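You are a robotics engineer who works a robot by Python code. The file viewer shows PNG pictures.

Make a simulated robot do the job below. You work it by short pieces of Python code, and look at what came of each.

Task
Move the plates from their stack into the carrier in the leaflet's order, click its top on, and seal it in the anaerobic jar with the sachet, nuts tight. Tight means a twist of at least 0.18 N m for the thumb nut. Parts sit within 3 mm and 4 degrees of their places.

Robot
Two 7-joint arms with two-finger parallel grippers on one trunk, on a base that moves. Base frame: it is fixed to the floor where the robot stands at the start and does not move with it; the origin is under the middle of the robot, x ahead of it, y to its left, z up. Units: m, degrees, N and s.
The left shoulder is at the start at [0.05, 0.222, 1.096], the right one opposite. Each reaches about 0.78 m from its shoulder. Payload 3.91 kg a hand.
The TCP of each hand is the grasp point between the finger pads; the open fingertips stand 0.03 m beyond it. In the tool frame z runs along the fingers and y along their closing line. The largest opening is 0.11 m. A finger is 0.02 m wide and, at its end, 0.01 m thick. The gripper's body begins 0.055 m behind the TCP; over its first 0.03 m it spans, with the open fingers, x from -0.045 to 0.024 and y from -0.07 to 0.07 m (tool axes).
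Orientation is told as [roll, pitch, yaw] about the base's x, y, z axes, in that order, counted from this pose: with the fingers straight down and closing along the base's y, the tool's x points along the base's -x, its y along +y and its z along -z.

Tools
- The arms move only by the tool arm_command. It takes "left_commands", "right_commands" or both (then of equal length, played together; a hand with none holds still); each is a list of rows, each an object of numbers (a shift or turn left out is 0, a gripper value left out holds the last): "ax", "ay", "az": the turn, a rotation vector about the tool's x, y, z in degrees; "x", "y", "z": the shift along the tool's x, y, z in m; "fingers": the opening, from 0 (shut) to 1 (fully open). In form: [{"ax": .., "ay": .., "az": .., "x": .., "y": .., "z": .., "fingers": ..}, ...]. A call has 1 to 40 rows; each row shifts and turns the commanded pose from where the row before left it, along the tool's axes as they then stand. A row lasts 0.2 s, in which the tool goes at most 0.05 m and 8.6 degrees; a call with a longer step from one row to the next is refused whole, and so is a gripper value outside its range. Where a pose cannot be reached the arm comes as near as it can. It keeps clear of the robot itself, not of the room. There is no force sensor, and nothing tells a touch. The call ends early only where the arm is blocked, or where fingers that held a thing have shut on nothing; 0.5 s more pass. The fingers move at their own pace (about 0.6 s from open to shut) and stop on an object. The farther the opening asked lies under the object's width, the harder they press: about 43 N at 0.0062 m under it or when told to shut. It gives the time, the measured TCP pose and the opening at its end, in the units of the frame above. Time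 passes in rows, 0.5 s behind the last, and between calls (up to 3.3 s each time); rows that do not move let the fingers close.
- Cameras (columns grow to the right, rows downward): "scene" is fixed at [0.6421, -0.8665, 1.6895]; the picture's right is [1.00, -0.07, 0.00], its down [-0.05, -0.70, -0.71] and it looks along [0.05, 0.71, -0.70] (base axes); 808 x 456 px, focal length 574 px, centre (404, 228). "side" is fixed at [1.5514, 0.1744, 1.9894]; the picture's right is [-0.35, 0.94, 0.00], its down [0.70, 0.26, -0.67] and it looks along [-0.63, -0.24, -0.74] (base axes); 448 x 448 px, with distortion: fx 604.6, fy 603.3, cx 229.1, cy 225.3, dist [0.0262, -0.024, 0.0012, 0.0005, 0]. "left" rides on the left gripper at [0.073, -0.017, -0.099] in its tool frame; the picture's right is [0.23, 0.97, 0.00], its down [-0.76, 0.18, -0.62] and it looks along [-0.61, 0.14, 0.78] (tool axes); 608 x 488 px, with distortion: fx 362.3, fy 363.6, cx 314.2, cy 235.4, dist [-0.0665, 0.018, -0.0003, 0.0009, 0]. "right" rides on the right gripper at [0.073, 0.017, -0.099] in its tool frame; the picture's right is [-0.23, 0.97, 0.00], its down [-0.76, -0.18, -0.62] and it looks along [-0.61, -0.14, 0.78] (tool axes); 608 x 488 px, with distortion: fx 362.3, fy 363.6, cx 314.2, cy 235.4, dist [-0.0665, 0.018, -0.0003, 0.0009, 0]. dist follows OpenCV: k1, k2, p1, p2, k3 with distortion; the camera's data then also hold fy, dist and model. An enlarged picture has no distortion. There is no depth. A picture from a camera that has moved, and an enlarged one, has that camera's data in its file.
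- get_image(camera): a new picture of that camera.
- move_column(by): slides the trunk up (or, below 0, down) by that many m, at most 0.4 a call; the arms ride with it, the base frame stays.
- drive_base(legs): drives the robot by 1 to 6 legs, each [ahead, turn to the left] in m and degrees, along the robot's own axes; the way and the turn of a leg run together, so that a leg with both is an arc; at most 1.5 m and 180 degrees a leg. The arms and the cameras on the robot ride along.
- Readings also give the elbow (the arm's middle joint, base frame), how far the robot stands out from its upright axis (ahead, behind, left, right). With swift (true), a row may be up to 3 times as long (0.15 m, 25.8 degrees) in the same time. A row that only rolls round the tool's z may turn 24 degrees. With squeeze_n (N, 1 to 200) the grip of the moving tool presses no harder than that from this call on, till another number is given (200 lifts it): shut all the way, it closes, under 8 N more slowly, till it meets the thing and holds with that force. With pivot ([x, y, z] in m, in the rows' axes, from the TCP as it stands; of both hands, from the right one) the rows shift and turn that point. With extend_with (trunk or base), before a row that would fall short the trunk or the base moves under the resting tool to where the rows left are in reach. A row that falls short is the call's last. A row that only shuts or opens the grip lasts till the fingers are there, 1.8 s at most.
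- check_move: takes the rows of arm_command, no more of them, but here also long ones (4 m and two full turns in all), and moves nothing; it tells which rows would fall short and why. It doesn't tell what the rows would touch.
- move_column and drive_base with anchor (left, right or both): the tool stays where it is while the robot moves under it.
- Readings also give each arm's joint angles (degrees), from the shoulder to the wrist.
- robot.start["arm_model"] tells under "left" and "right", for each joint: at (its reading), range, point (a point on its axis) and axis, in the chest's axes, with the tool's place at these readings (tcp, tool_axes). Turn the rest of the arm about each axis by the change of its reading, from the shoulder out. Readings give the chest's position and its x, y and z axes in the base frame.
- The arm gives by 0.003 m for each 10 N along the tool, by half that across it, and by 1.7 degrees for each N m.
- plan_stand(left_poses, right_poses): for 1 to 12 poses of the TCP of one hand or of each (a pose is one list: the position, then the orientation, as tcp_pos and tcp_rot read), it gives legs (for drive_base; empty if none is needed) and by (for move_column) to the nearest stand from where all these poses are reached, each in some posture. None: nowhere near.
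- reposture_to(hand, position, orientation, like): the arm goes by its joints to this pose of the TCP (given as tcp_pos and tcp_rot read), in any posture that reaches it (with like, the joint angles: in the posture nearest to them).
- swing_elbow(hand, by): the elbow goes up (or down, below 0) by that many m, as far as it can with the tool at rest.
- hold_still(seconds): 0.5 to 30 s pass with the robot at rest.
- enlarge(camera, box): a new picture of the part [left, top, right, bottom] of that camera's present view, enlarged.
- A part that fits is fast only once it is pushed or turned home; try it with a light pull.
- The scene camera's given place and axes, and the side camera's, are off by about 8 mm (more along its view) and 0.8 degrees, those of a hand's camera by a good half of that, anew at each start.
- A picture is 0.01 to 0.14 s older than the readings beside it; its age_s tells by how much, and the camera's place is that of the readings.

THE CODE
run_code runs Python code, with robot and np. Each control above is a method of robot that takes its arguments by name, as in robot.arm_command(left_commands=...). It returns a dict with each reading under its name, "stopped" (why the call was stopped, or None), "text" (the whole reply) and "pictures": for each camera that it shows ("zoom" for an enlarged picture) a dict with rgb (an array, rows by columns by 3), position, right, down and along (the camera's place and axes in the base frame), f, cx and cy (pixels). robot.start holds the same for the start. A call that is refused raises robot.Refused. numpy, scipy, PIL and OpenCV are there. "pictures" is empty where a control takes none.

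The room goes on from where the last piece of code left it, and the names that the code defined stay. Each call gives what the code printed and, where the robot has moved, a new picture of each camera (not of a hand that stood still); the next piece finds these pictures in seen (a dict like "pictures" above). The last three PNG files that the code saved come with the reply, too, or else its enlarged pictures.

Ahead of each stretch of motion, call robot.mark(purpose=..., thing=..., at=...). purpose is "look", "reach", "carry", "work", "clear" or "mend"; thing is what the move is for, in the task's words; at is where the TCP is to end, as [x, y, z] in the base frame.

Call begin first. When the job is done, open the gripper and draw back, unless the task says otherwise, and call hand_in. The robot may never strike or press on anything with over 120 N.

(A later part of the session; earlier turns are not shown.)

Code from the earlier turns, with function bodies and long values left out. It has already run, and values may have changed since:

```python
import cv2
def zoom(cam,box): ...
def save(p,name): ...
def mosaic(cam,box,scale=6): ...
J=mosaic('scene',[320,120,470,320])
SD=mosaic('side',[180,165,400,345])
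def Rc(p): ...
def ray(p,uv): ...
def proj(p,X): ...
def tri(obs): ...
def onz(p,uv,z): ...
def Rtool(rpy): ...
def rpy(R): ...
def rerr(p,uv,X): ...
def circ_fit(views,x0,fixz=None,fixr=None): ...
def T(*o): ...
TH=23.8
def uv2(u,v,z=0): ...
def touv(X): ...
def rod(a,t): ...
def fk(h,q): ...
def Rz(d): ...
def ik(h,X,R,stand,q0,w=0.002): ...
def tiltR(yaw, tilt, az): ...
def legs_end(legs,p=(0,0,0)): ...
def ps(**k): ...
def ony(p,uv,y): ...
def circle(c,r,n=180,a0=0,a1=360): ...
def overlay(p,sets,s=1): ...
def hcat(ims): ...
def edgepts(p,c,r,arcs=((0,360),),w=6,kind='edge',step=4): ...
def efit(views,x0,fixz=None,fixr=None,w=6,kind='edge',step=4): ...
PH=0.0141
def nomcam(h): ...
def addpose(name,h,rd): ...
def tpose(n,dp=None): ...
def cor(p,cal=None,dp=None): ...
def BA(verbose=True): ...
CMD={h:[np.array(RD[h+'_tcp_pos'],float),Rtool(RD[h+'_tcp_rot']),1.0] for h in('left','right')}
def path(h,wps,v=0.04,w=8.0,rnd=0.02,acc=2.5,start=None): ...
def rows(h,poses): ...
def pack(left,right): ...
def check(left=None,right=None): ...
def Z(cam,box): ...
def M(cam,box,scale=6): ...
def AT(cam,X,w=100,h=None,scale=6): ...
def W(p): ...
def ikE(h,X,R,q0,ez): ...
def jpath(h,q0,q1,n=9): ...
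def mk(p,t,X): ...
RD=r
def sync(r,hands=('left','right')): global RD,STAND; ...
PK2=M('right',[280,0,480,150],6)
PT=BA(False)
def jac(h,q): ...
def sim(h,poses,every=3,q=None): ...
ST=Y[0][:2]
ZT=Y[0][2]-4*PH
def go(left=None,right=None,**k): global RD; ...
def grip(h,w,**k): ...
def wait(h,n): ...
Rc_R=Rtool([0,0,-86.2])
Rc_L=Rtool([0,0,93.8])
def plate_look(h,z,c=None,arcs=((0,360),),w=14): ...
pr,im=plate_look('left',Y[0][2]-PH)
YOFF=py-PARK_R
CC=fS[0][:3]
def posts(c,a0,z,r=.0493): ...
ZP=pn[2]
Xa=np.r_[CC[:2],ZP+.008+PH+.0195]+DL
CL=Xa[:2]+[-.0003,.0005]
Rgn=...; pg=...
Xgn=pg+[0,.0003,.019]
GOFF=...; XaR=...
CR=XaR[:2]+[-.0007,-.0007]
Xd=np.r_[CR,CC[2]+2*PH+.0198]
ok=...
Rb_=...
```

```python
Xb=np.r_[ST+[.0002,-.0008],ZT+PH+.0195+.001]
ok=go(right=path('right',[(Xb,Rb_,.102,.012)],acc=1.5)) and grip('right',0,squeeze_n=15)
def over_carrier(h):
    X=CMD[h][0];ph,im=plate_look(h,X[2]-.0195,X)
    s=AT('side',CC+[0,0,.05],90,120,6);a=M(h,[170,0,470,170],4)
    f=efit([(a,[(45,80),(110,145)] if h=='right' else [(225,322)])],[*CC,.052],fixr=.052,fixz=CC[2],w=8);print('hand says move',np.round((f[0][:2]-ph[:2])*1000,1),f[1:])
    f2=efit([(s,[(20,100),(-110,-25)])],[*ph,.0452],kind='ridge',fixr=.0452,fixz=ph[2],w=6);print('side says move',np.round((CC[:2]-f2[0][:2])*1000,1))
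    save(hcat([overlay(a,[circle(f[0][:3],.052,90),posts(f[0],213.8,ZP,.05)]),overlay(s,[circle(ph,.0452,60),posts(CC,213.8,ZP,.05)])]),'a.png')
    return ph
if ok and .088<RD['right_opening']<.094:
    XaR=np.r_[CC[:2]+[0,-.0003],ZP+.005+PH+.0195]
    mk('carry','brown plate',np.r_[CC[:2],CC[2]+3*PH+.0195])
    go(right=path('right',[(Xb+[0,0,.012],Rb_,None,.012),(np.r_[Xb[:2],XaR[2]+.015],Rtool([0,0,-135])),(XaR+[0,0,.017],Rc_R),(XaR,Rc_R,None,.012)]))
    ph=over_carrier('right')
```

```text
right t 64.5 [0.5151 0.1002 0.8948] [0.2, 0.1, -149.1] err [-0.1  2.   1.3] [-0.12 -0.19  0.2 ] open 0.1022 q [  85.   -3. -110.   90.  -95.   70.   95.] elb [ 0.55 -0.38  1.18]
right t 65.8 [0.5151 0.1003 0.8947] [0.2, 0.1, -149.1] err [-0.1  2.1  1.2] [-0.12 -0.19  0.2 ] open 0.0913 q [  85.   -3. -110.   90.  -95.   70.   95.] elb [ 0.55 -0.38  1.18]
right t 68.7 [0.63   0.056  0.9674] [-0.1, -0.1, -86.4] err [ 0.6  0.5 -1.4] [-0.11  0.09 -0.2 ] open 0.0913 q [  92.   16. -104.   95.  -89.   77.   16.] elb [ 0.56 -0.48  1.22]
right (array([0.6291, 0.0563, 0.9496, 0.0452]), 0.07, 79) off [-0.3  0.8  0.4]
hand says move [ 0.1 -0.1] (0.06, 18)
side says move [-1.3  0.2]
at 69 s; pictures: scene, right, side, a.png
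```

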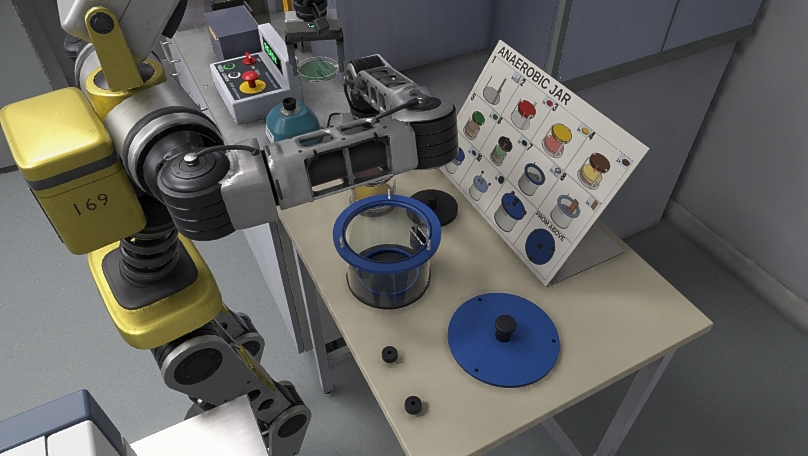

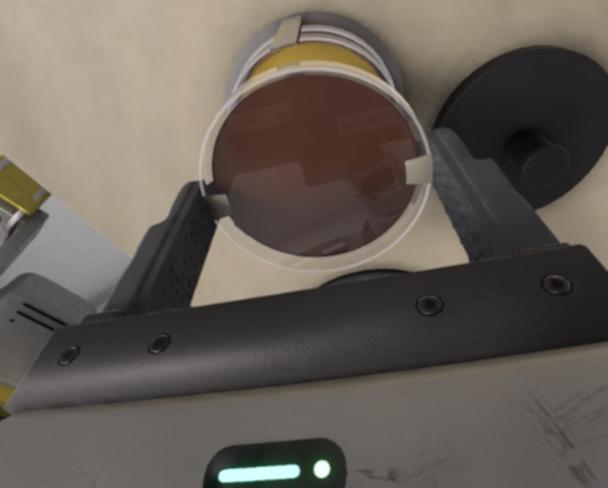

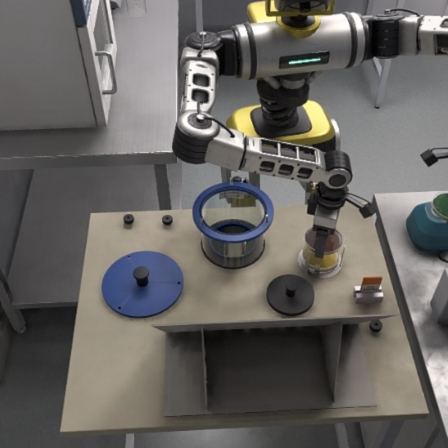

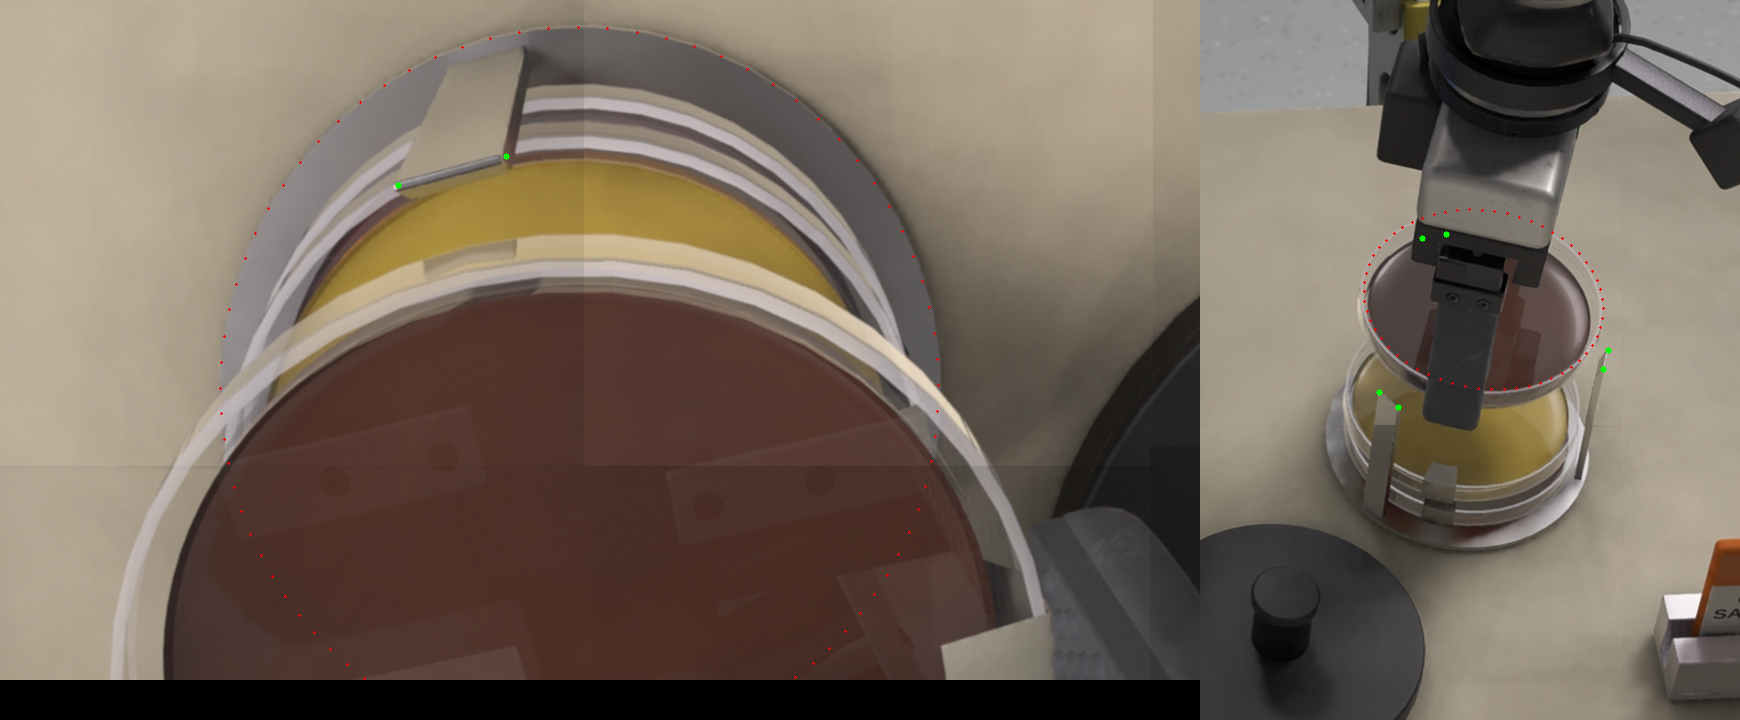

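```python
CR=XaR[:2]+[-.0002,.0001]
Xd=np.r_[CR,CC[2]+3*PH+.0194]
ok=go(right=path('right',[(Xd+[0,0,.01],Rc_R,None,.013),(Xd,Rc_R,None,.006)],acc=1.5))
TP=efit([(J,[(10,150)]),(SD,[(110,280)])],[.7505,.0192,.8695,.0543],w=5)[0];print(TP,PT['topknob'])
if ok:
    mk('clear','brown plate',XaR)
    grip('right',.099)
    Xt=np.r_[TP[:2],TP[2]+.004+.03]
    mk('reach','carrier top',Xt)
    go(right=path('right',[(np.r_[CR,.985],Rc_R,.099,.03),(np.r_[Xt[:2],.98],Rc_R,.045),(Xt+[0,0,.03],Rc_R,.045,.02)]))
    s=AT('side',(CC+TP[:3])/2+[0,0,.02],130,120,6)
    print(efit([(s,[(0,250)])],[*CC[:2],CC[2]+3*PH,.0452],kind='ridge',fixr=.0452,fixz=CC[2]+3*PH,w=5))
    a=AT('right',TP[:3],330,290,3)
    save(hcat([overlay(a,[circle(TP[:3],TP[3],90),circle(np.r_[TP[:2],.897],.0132,40)]),overlay(s,[circle(CC,.052,60),posts(CC,213.8,ZP,.05)])]),'a.png')
```

```text
right t 70.4 [0.6274 0.0559 0.9241] [0.0, -0.1, -86.5] err [-1.8  0.3  0.4] [-0.1  -0.01 -0.3 ] open 0.0913 q [  88.   15. -107.   92.  -92.   73.   16.] elb [ 0.56 -0.47  1.2 ]
[0.7512 0.019  0.8697 0.0543] [0.7511 0.0187 0.8988]
right t 70.9 [0.6274 0.0558 0.924 ] [0.2, 0.1, -86.3] err [-1.8  0.2  0.3] [ 0.11 -0.19 -0.1 ] open 0.0991 q [  88.   15. -107.   92.  -92.   73.   16.] elb [ 0.56 -0.47  1.2 ]
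right t 73.6 [0.7516 0.019  0.9323] [-0.1, 0.0, -86.1] err [ 0.4  0.  -1.4] [-0.01  0.1   0.1 ] open 0.0696 q [  88.   25. -105.   80.  -89.   74.   -7.] elb [ 0.55 -0.53  1.2 ]
(array([0.6288, 0.0563, 0.9043, 0.0452]), 0.05, 48)
at 75 s; pictures: scene, right, side, a.png
```

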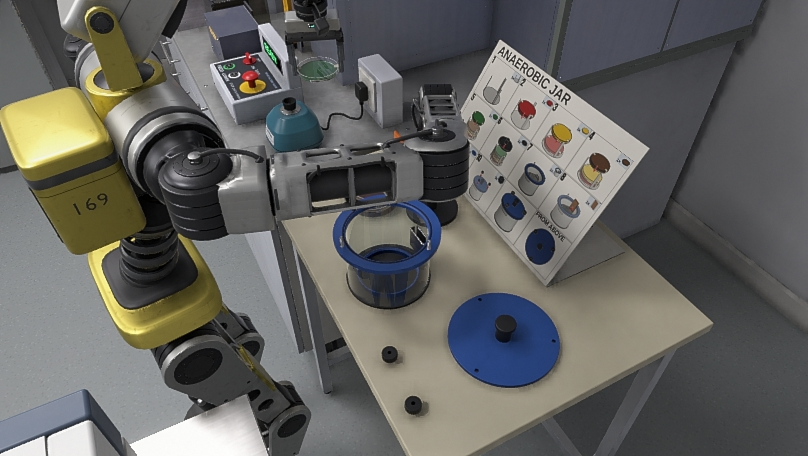

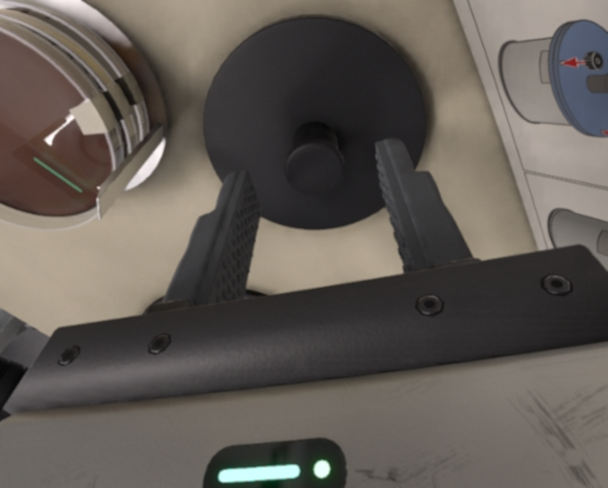

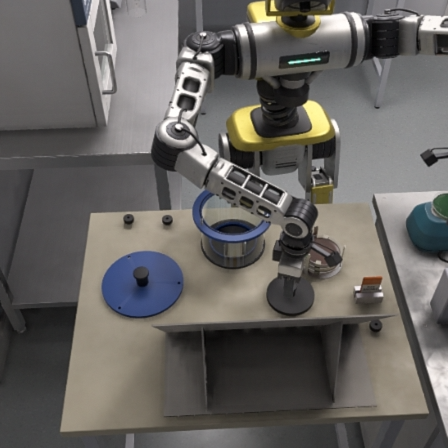

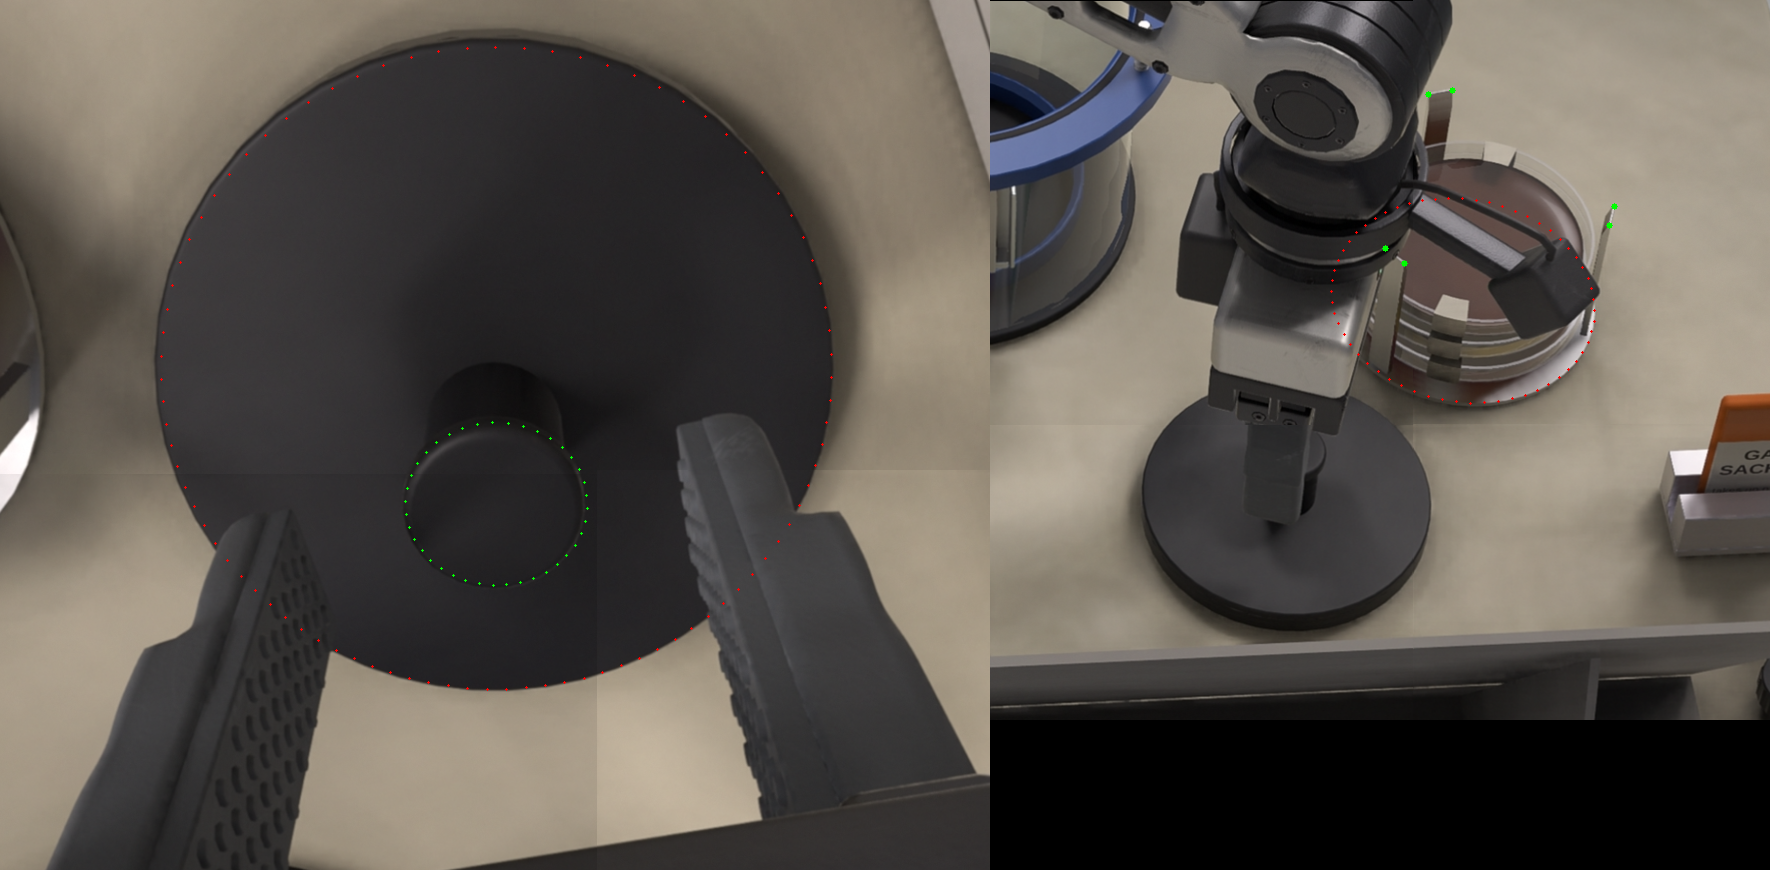

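```python
f=efit([(a,[(0,180),(240,300)])],TP,fixr=.055,w=14);print(f)
Xt=Xt+[0,.0004,.0005]
ok=go(right=path('right',[(Xt,Rc_R,.04,.014)],acc=1.5),squeeze_n=200) and grip('right',0)
if ok and .018<RD['right_opening']<.03:
    PARK_R=uv2(.705,-.44,1.05)
    PR=path('right',[(Xt+[0,0,.02],Rc_R,None,.015),(Xt+uv2(.01,-.02,.13),Rc_R),(PARK_R,Rc_R)])
    XaL=np.r_[CC[:2],ZP+.005+PH]-GOFF+[-.0006,.0006,0]
    PL=wait('left',4)+path('left',[(XaL+uv2(0,.02,.05),Rc_L),(XaL,Rc_L,None,.02)])
    mk('carry','green plate',XaL)
    go(left=PL,right=PR)
    ph=over_carrier('left')
```

```text
(array([0.7508, 0.0193, 0.8696, 0.055 ]), 0.04, 62)
right t 76.2 [0.7514 0.0191 0.9053] [-0.1, 0.0, -86.2] err [ 0.2 -0.3  1.1] [-0.01  0.1   0.  ] open 0.0406 q [  85.   24. -106.   78.  -91.   72.   -7.] elb [ 0.55 -0.52  1.19]
right t 76.7 [0.7515 0.0192 0.9051] [-0.1, 0.0, -86.0] err [ 0.3 -0.2  0.9] [-0.01  0.1   0.2 ] open 0.0236 q [  85.   24. -106.   78.  -91.   72.   -7.] elb [ 0.55 -0.52  1.19]
left t 80.3 [0.6301 0.0546 0.9656] [-0.1, 0.1, 93.8] err [ 1.2 -1.3 -1.8] [-0.09 -0.11  0.  ] open 0.0912 q [ 101.    7. -114.   90.  -79.   68.  -40.] elb [0.49 0.04 1.26]
right t 80.3 [ 0.8225 -0.1196  1.0488] [-0.1, 0.0, -86.0] err [-0.1 -1.5 -1.2] [-0.01  0.1   0.2 ] open 0.0235 q [ 101.   49. -102.   90.  -82.   87.  -22.] elb [ 0.5  -0.64  1.26]
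left (array([0.6288, 0.0566, 0.9491, 0.0452]), 0.09, 75) off [-0.1  0.7  1.1]
hand says move [ 1. -0.] (0.12, 14)
side says move [-0.6  0.5]
at 80 s; pictures: scene, right, left, side, a.png
```

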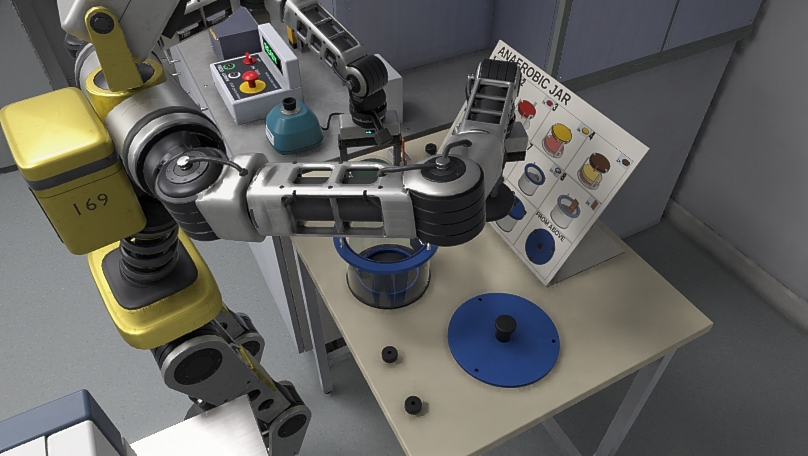

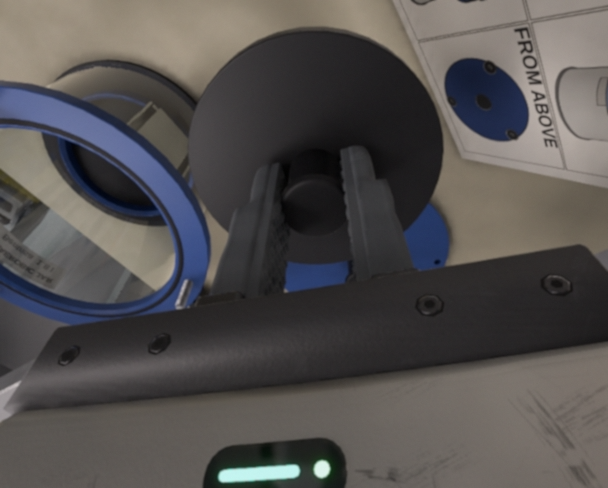

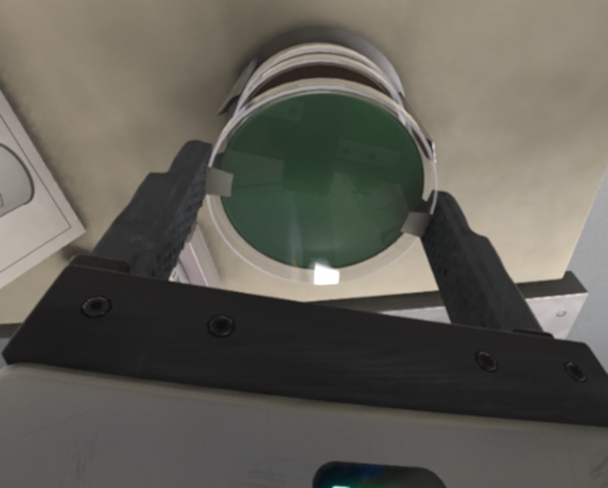

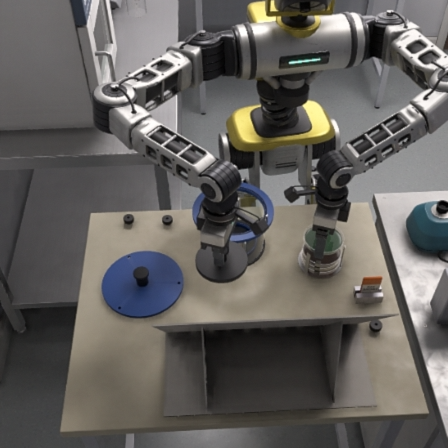

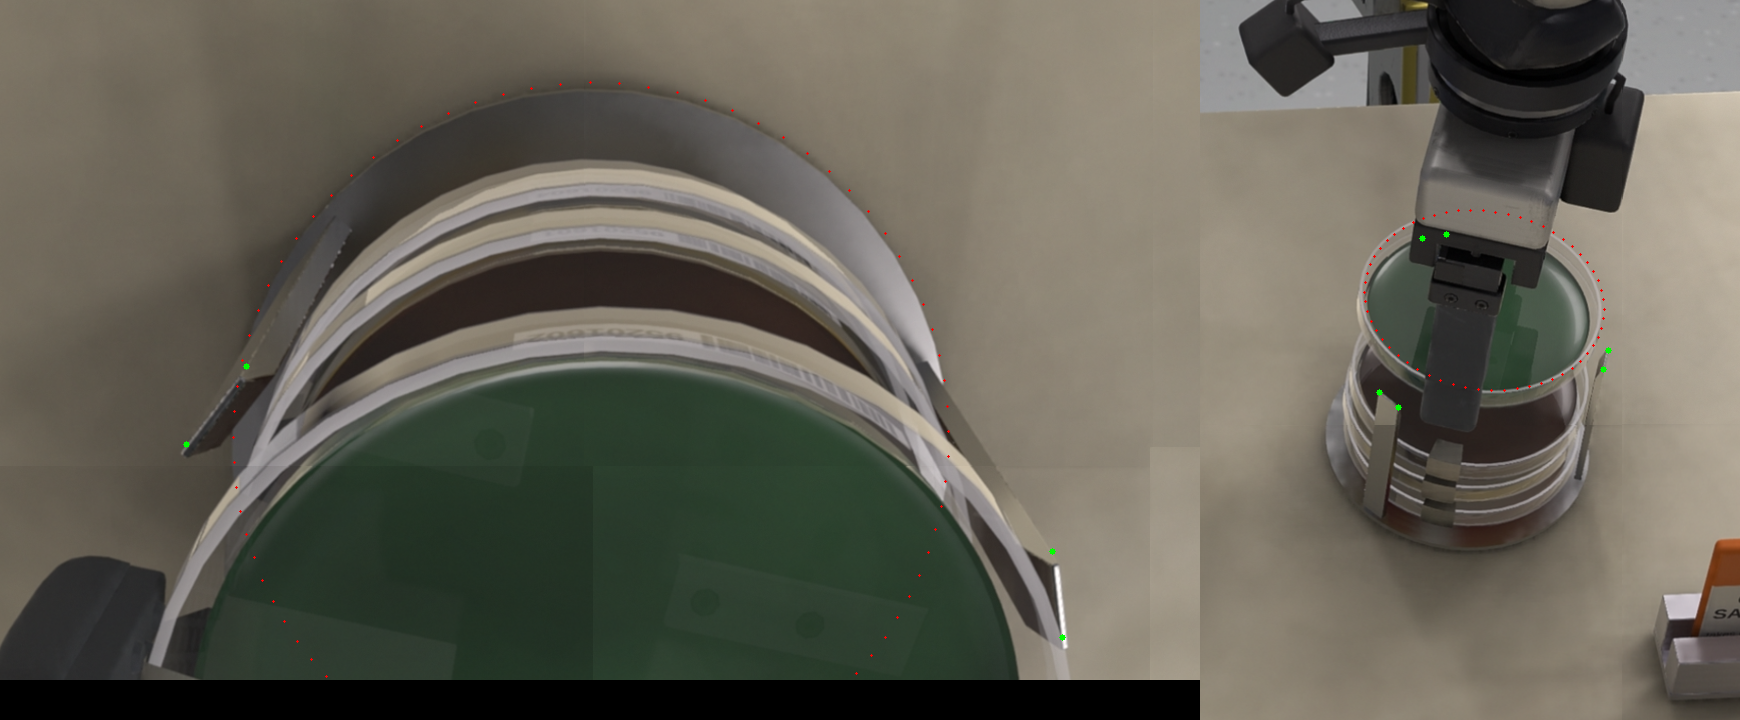

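```python
CL=XaL[:2]+[.0001,.0007];Xd=np.r_[CL,CC[2]+4*PH+.0184]
ok=go(left=path('left',[(Xd+[0,0,.01],Rc_L,None,.012),(Xd,Rc_L,None,.006)],acc=1.5))
if ok:
    mk('clear','green plate',XaL);grip('left',.099)
JC=(PT['studL_b']+PT['studN_b']+PT['studR_b'])/3
def jf(X): return np.round((touv(X)-touv(JC*[1,1,0]))*1000,1)
for k in ['studL_top','studN_top','studR_top','studL_b','pk_frontL','pk_frontR','pk_backL','pk_botL']: print(k,jf(PT[k]))
q=cor(PK2)
zf=PT['pk_frontL'][2];zb=PT['pk_backL'][2]
print('side walls',[jf(onz(q,uv,zf)) for uv in [(667,592),(667,626),(441,612),(441,646)]],'front inner',jf(onz(q,(550,598),zf)),'back inner',jf(onz(q,(560,651),zb)),jf(onz(q,(474,662),zb)))
print('flange inner',[jf(onz(q,uv,JC[2])) for uv in [(545,752),(545,736),(545,722),(545,771)]])
print('ring',[jf(onz(q,uv,.8772)) for uv in [(505,497),(505,475),(505,463)]])
print('sachet',touv(PT['sach_a']),touv(PT['sach_b']),[touv(PT[k]) for k in('holder_a','holder_b','holder_c')])
SS=AT('side',PT['sach_a']+[0,-.02,-.03],60,60,6);SC=AT('scene',PT['sach_a']+[0,-.02,-.03],60,60,6)
save(hcat([cv2.resize(x,None,fx=2,fy=2,interpolation=cv2.INTER_CUBIC) for x in (SS['rgb'],J['rgb'][0:360,380:600],SD['rgb'][400:640,220:440])]),'a.png')
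```

```text
left t 81.6 [0.629  0.0553 0.9379] [-0.3, 0.1, 93.9] err [ 0.  -1.3  1.1] [-0.08 -0.31  0.1 ] open 0.0912 q [  98.    6. -117.   89.  -80.   64.  -39.] elb [0.49 0.04 1.25]
left t 82.2 [0.629  0.0554 0.9379] [-0.2, 0.1, 93.9] err [ 0.  -1.2  1.1] [-0.09 -0.21  0.1 ] open 0.0993 q [  98.    6. -117.   89.  -81.   64.  -39.] elb [0.49 0.04 1.25]
studL_top [  42.1   73.  1004.1]
studN_top [ -84.2    0.2 1004. ]
studR_top [  41.9  -72.8 1004.1]
studL_b [ 42.1  72.8 981.5]
pk_frontL [ 58.5  24.  938.7]
pk_frontR [ 58.6 -23.6 939.2]
pk_backL [ 68.9  17.  946.4]
pk_botL [ 58.7  24.3 894.8]
side walls [array([ 60.7,  22.8, 938.7]), array([ 67.5,  23.1, 938.7]), array([ 60.7, -22.4, 938.7]), array([ 67.5, -22.5, 938.7])] front inner [ 59.8  -0.5 938.7] back inner [ 67.9   0.6 946.4] [ 68.6 -16.6 946.4]
flange inner [array([ 74.2,  -6.5, 981.5]), array([ 71. ,  -6.6, 981.5]), array([ 68.3,  -6.6, 981.5]), array([ 77.9,  -6.5, 981.5])]
ring [array([ 57.5,  -3. , 877.2]), array([ 52.9,  -3. , 877.2]), array([ 50.3,  -3. , 877.2])]
sachet [ 0.7081 -0.0922  0.935 ] [ 0.7082 -0.1316  0.9351] [array([ 0.6928, -0.0822,  0.8826]), array([ 0.6928, -0.1411,  0.8827]), array([ 0.7239, -0.1419,  0.8826])]
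at 82 s; pictures: scene, left, side, a.png
```

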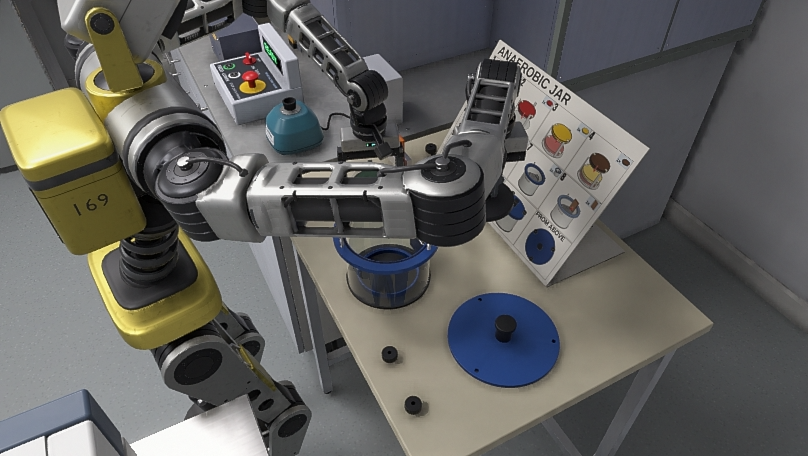

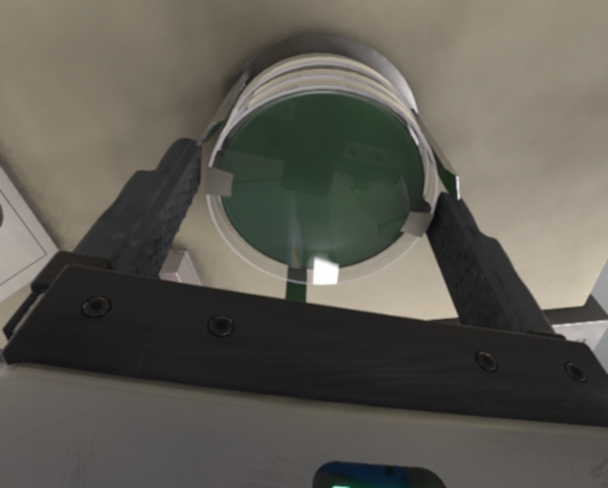

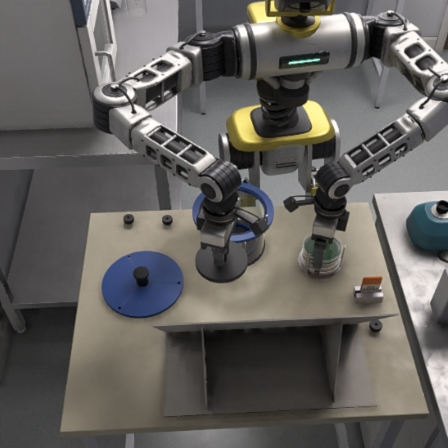

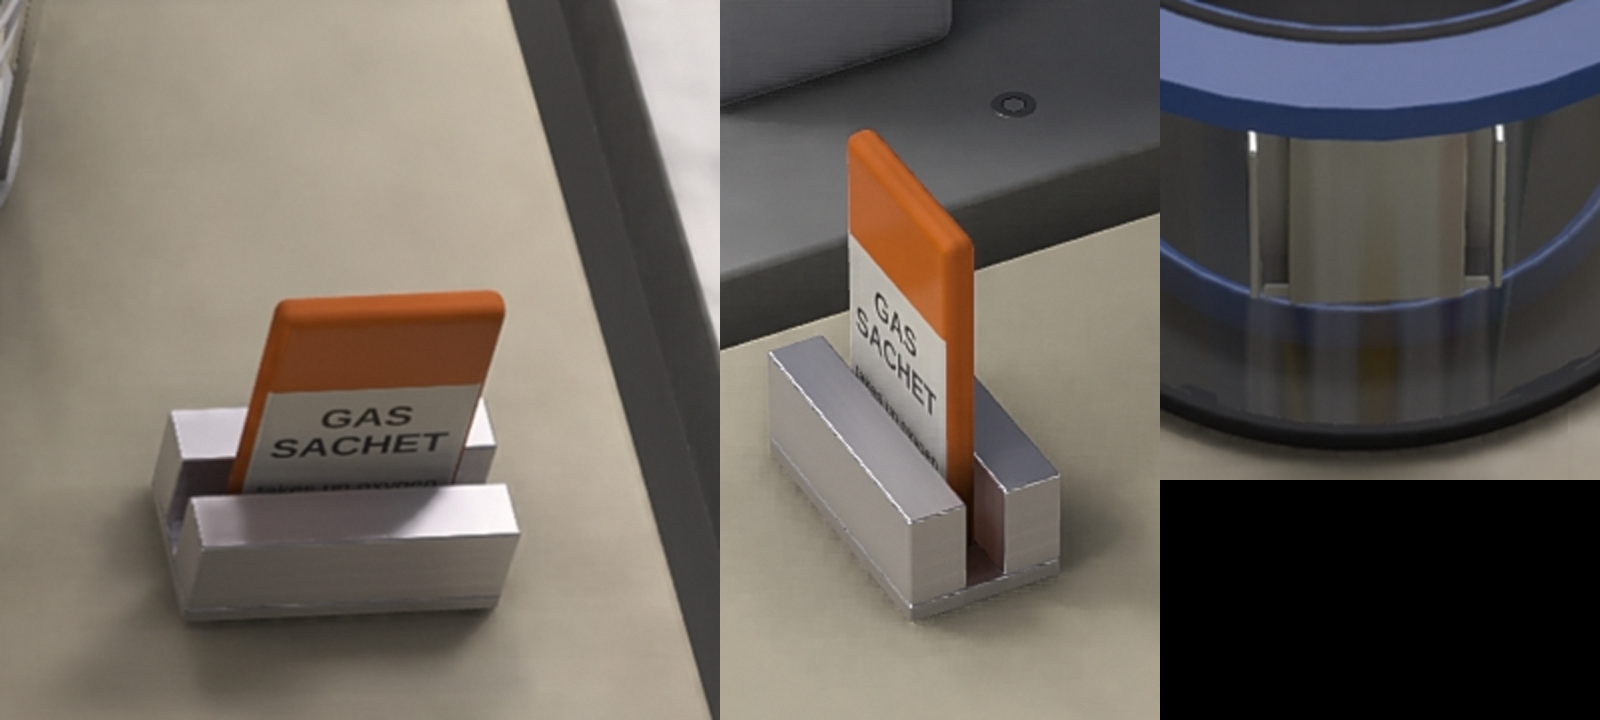

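```python
Rs=Rtool([0,0,TH]);Xs=uv2(.6992,-.1119,.957)
mk('reach','sachet',Xs)
P=path('left',[(np.r_[CL,.987],Rc_L,.099,.03),(Xs+[0,0,.04],Rs,.06),(Xs+[0,0,.012],Rs,.056,.015)])
go(left=P,squeeze_n=200)
def box(c,d):
    c=np.array(c);return np.array([uv2(*(c+np.array(d)*[i,j,k])) for i in(-1,1) for j in(-1,1) for k in(-1,1)])
def boxe(c,d,n=12):
    B=box(c,d);return np.vstack([np.linspace(B[i],B[j],n) for i in range(8) for j in range(i) if bin(i^j).count('1')==1])
SB=[.7082,-.1119,.8985];SDIM=[.003,.021,.0375]
a=AT('left',uv2(*SB),170,170,5);s=AT('side',CC+uv2(.04,.04,.04),130,140,6);c=AT('scene',uv2(*SB)+[0,0,.03],60,100,6)
print(efit([(s,[(0,360)])],[*CC[:2],CC[2]+4*PH,.0452],kind='ridge',fixr=.0452,fixz=CC[2]+4*PH,w=5))
save(overlay(a,[boxe(SB,SDIM)]),'a.png')
X,R=CMD['left'][:2];w=RD['left_opening']/2+.001;pts=np.array([X+R@p for p in ([.01,w,.03],[-.01,w,.03],[.01,-w,.03],[-.01,-w,.03])])
save(hcat([overlay(s,[circle(CC,.052,60),posts(CC,213.8,ZP,.05),pts,boxe(SB,SDIM)]),overlay(c,[pts,boxe(SB,SDIM)])]),'b.png')
```

```text
left t 85.6 [0.6858 0.1793 0.9701] [-0.1, 0.2, 24.0] err [ 0.9 -0.5  1.1] [-0.17  0.14  0.2 ] open 0.056 q [  94.   12. -110.   67.  -78.   75. -136.] elb [0.49 0.06 1.23]
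(array([0.6291, 0.0561, 0.9184, 0.0452]), 0.09, 85)
at 86 s; pictures: scene, left, side, a.png, b.png
```

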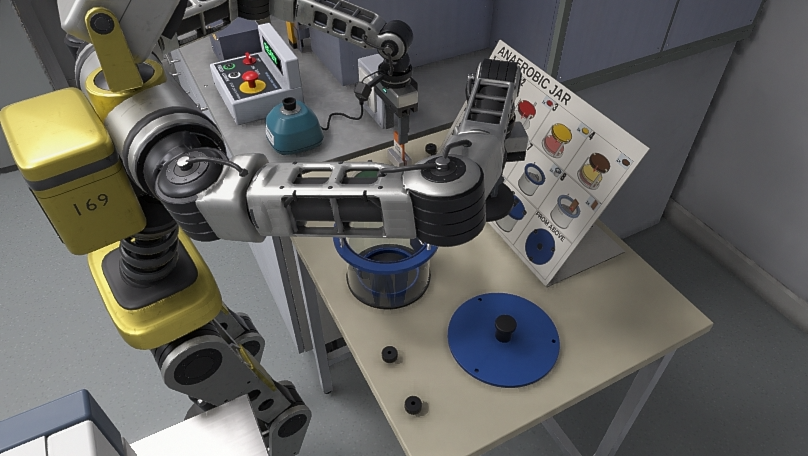

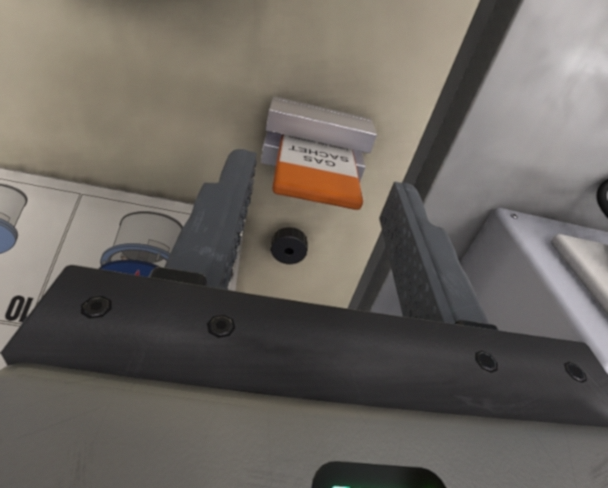

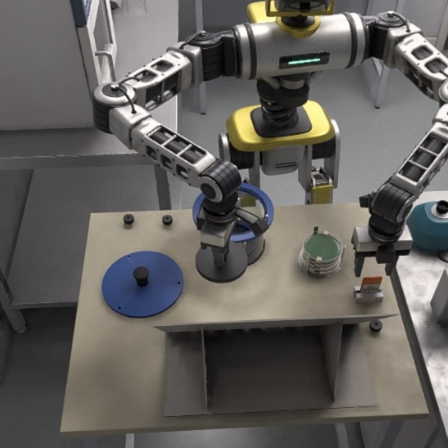

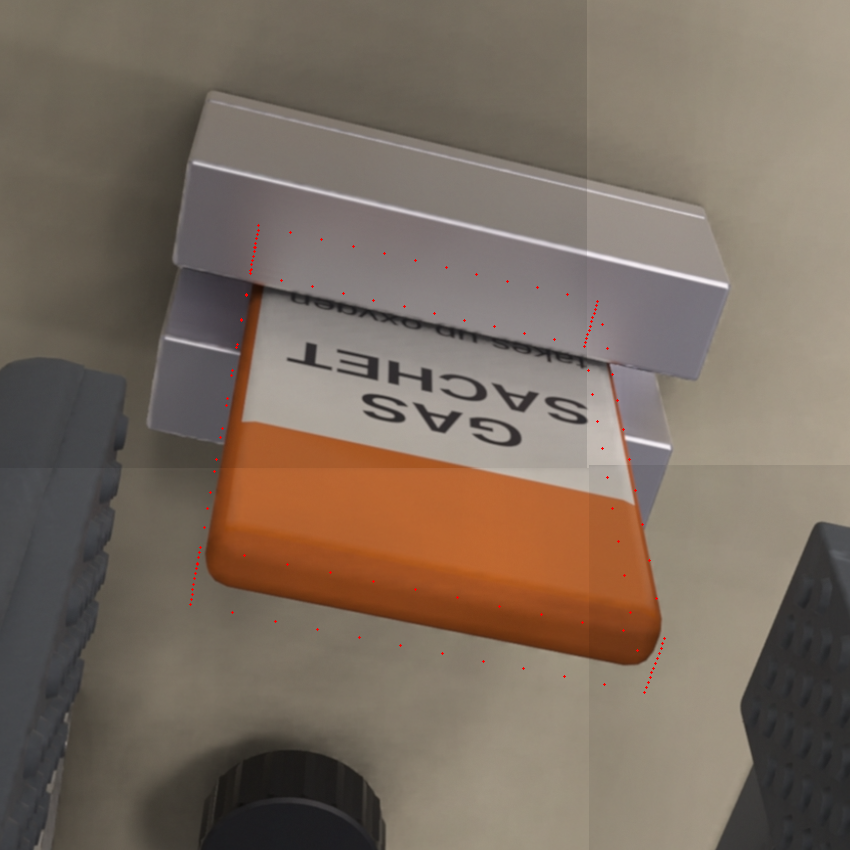

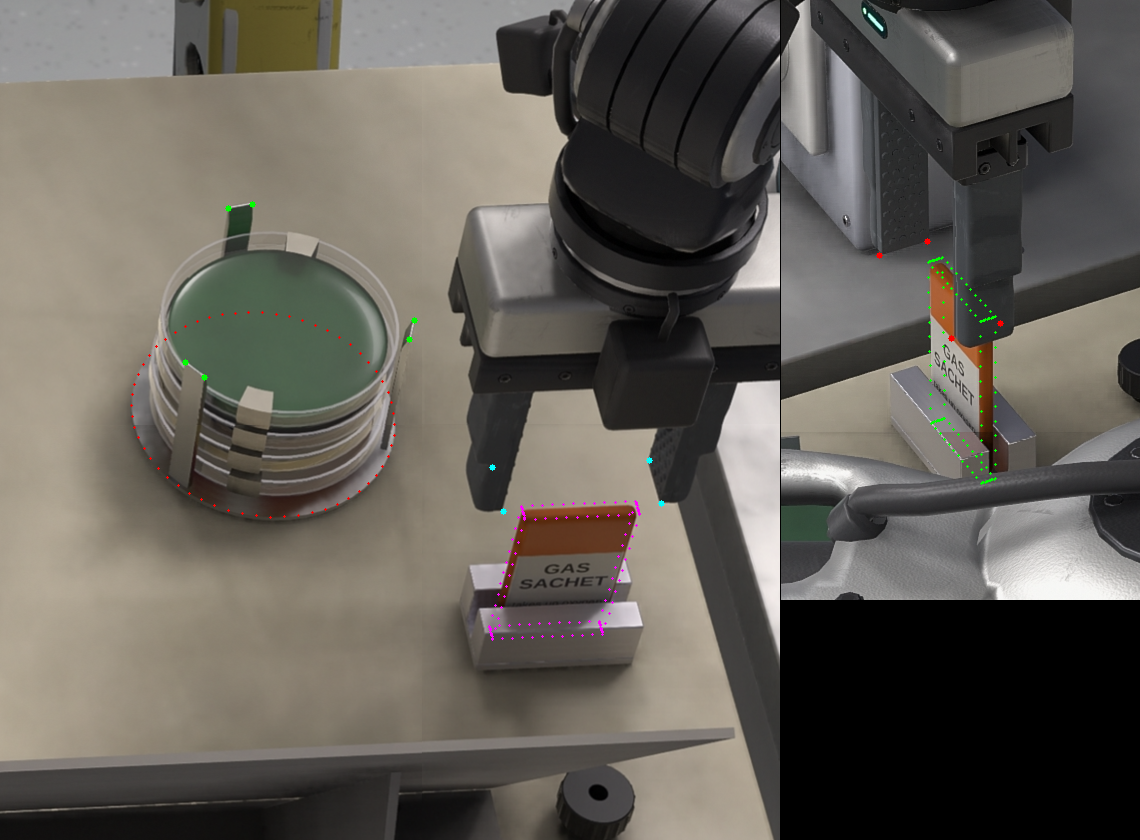

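```python
Xs=uv2(.6993,-.1116,.9555)
ok=go(left=path('left',[(Xs,Rs,.05,.01)],acc=1.5)) and grip('left',0,squeeze_n=12)
if ok and .037<RD['left_opening']<.045:
    PARK_L=uv2(.64,.045,1.10)
    PL=path('left',[(Xs+[0,0,.035],Rs,None,.013),(Xs+uv2(-.01,.03,.11),Rs),(PARK_L,Rs)])
    a=AT('right',CMD['right'][0]-[0,0,.034],330,290,3)
    f=efit([(a,[(30,150),(245,290)])],[*(CMD['right'][0]-[0,0,.0345]),.055],fixr=.055,w=10);TOFF=f[0][:3]-CMD['right'][0];print(f,TOFF)
    XaT=np.r_[CC[:2],ZP+.006+.011]-TOFF
    PR=wait('right',6)+path('right',[(uv2(.695,-.32,1.05),Rc_R),(XaT+uv2(.005,-.005,.04),Rc_R),(XaT,Rc_R,None,.018)])
    mk('carry','carrier top',XaT)
    go(left=PL,right=PR)
    a=AT('right',CMD['right'][0]-[0,0,.034],330,290,3);s=AT('side',CC+[0,0,.05],90,120,6);l=AT('left',PARK_L-[0,0,.04],160,200,3)
    tc=CMD['right'][0]+TOFF
    save(hcat([overlay(a,[circle(tc,.055,90),circle(CC,.052,90),posts(CC,213.8,ZP,.05)]),overlay(s,[circle(tc,.055,90),circle(CC,.052,90),posts(CC,213.8,ZP,.05)])]),'a.png');save(l,'b.png')
```

```text
left t 86.7 [0.6851 0.1809 0.9555] [-0.1, 0.2, 24.0] err [ 0.2  0.8 -0. ] [-0.17  0.14  0.2 ] open 0.0513 q [  93.   12. -110.   66.  -79.   74. -136.] elb [0.49 0.07 1.22]
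left t 87.6 [0.6851 0.181  0.9554] [-0.1, 0.2, 24.0] err [ 0.2  0.9 -0.1] [-0.17  0.14  0.2 ] open 0.0412 q [  93.   12. -110.   66.  -79.   74. -136.] elb [0.49 0.07 1.22]
(array([ 0.823 , -0.1182,  1.0148,  0.055 ]), 0.11, 28) [ 0.0004 -0.0002 -0.0352]
left t 91.5 [0.5686 0.2979 1.1003] [-0.1, 0.2, 24.0] err [ 1.2 -1.5  0.3] [-0.17  0.14  0.2 ] open 0.0412 q [ 111.   42. -107.   88.  -74.   88. -145.] elb [0.39 0.19 1.3 ]
right t 91.5 [0.6278 0.0556 0.9816] [-0.1, 0.0, -86.2] err [-1.2 -0.4 -0.8] [-0.01  0.1   0.  ] open 0.0235 q [  94.   16. -103.   96.  -87.   78.   16.] elb [ 0.56 -0.48  1.23]
at 92 s; pictures: scene, right, left, side, a.png, b.png
```

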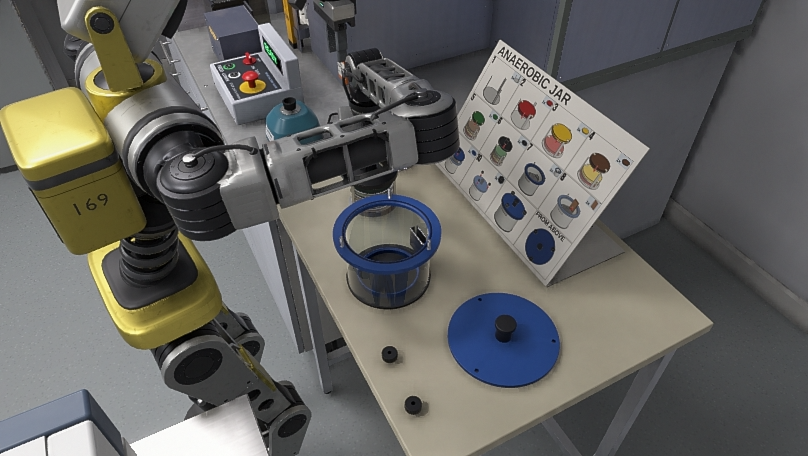

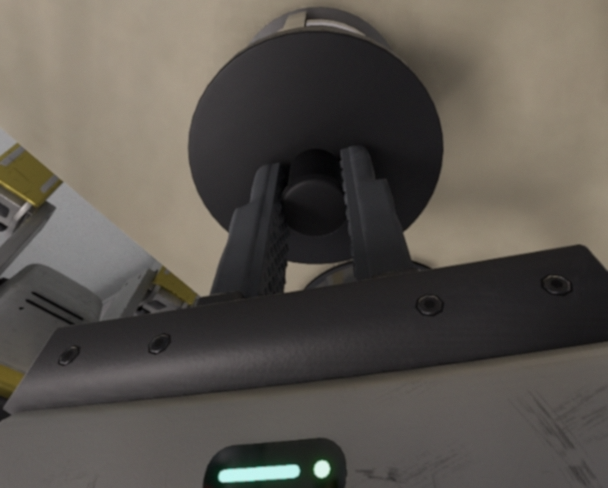

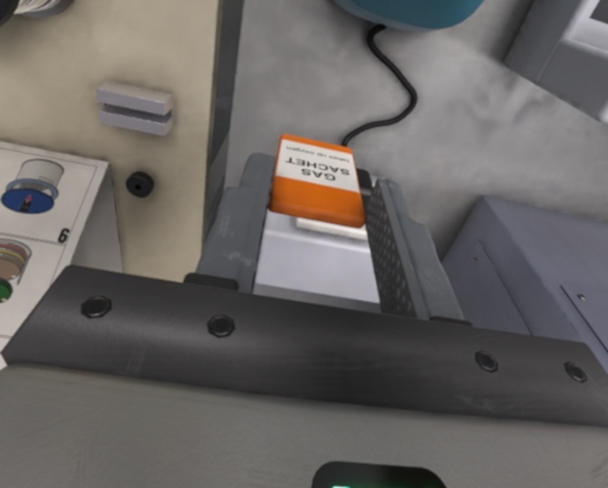

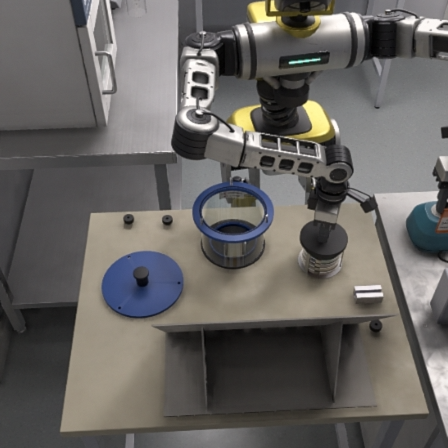

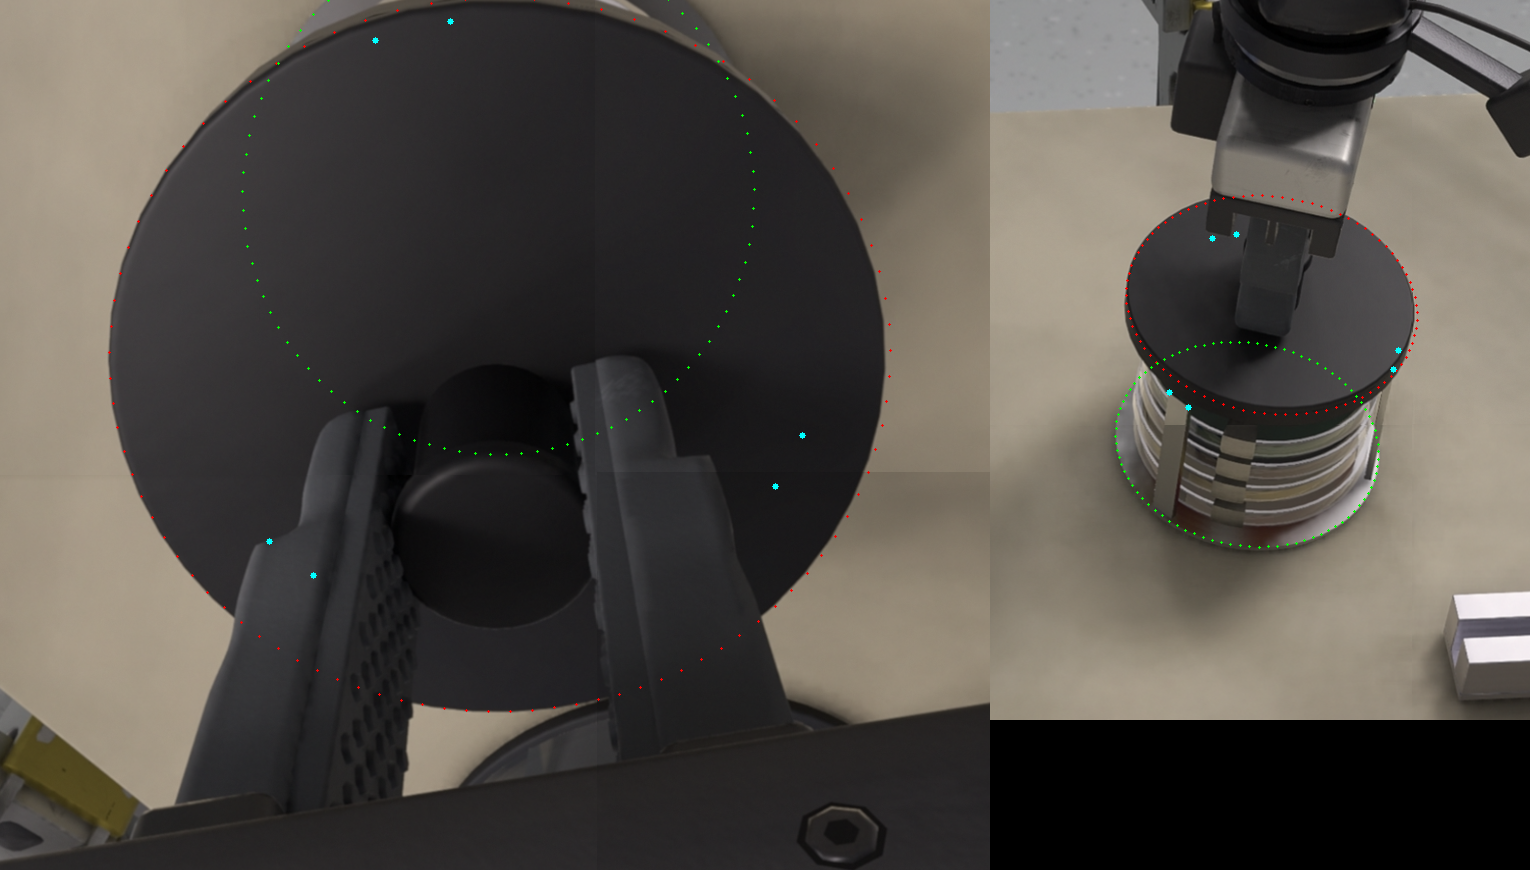

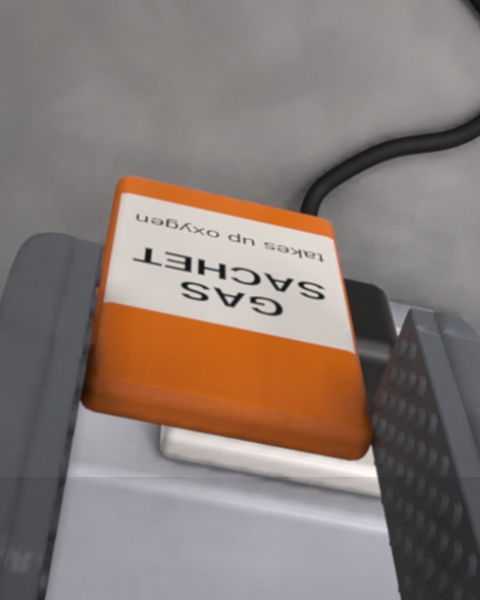

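```python
a=M('right',[160,0,470,280],3)
ft=efit([(a,[(-40,30),(150,215),(255,285)])],[*tc,.0547],fixr=.0547,w=8);print('top in hand',ft,ft[0][:3]-CMD['right'][0])
fc=efit([(a,[(50,82),(106,138)])],[*CC,.052],fixr=.052,fixz=CC[2],w=6,step=2);print('carrier in hand',fc)
fs=efit([(s,[(110,150),(245,290)])],[*tc,.0543],fixr=.0543,fixz=ft[0][2],w=6,step=2);print('top side',fs)
fs2=efit([(s,[(-70,110)])],[*CC,.052],fixr=.052,fixz=CC[2],w=2,step=2);print('carrier side',fs2,CC)
c=AT('scene',CC+[0,0,.05],80,80,6)
fsc=efit([(c,[(190,215),(320,355)])],[*(tc-[0,0,.011]),.0547],fixr=.0547,fixz=ft[0][2]-.0105,w=6,step=2);print('top scene',fsc)
save(hcat([overlay(a,[circle(ft[0][:3],.0547,90),circle(fc[0][:3],.052,90)]),overlay(c,[circle(np.r_[CC[:2],ft[0][2]-.0105],.0547,90),posts(CC,213.8,ZP,.05)],2)]),'a.png')
```

```text
top in hand (array([0.629 , 0.0557, 0.9473, 0.0547]), 0.04, 41) [-0.     -0.0003 -0.0351]
carrier in hand (array([0.6294, 0.0563, 0.862 , 0.052 ]), 0.1, 20)
top side (array([0.6274, 0.0547, 0.9473, 0.0543]), 0.01, 44)
carrier side (array([0.6295, 0.056 , 0.862 , 0.052 ]), 0.02, 77) [0.6294 0.0558 0.862 ]
top scene (array([0.6277, 0.0564, 0.9368, 0.0547]), 0.11, 23)
at 92 s; pictures: a.png
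```

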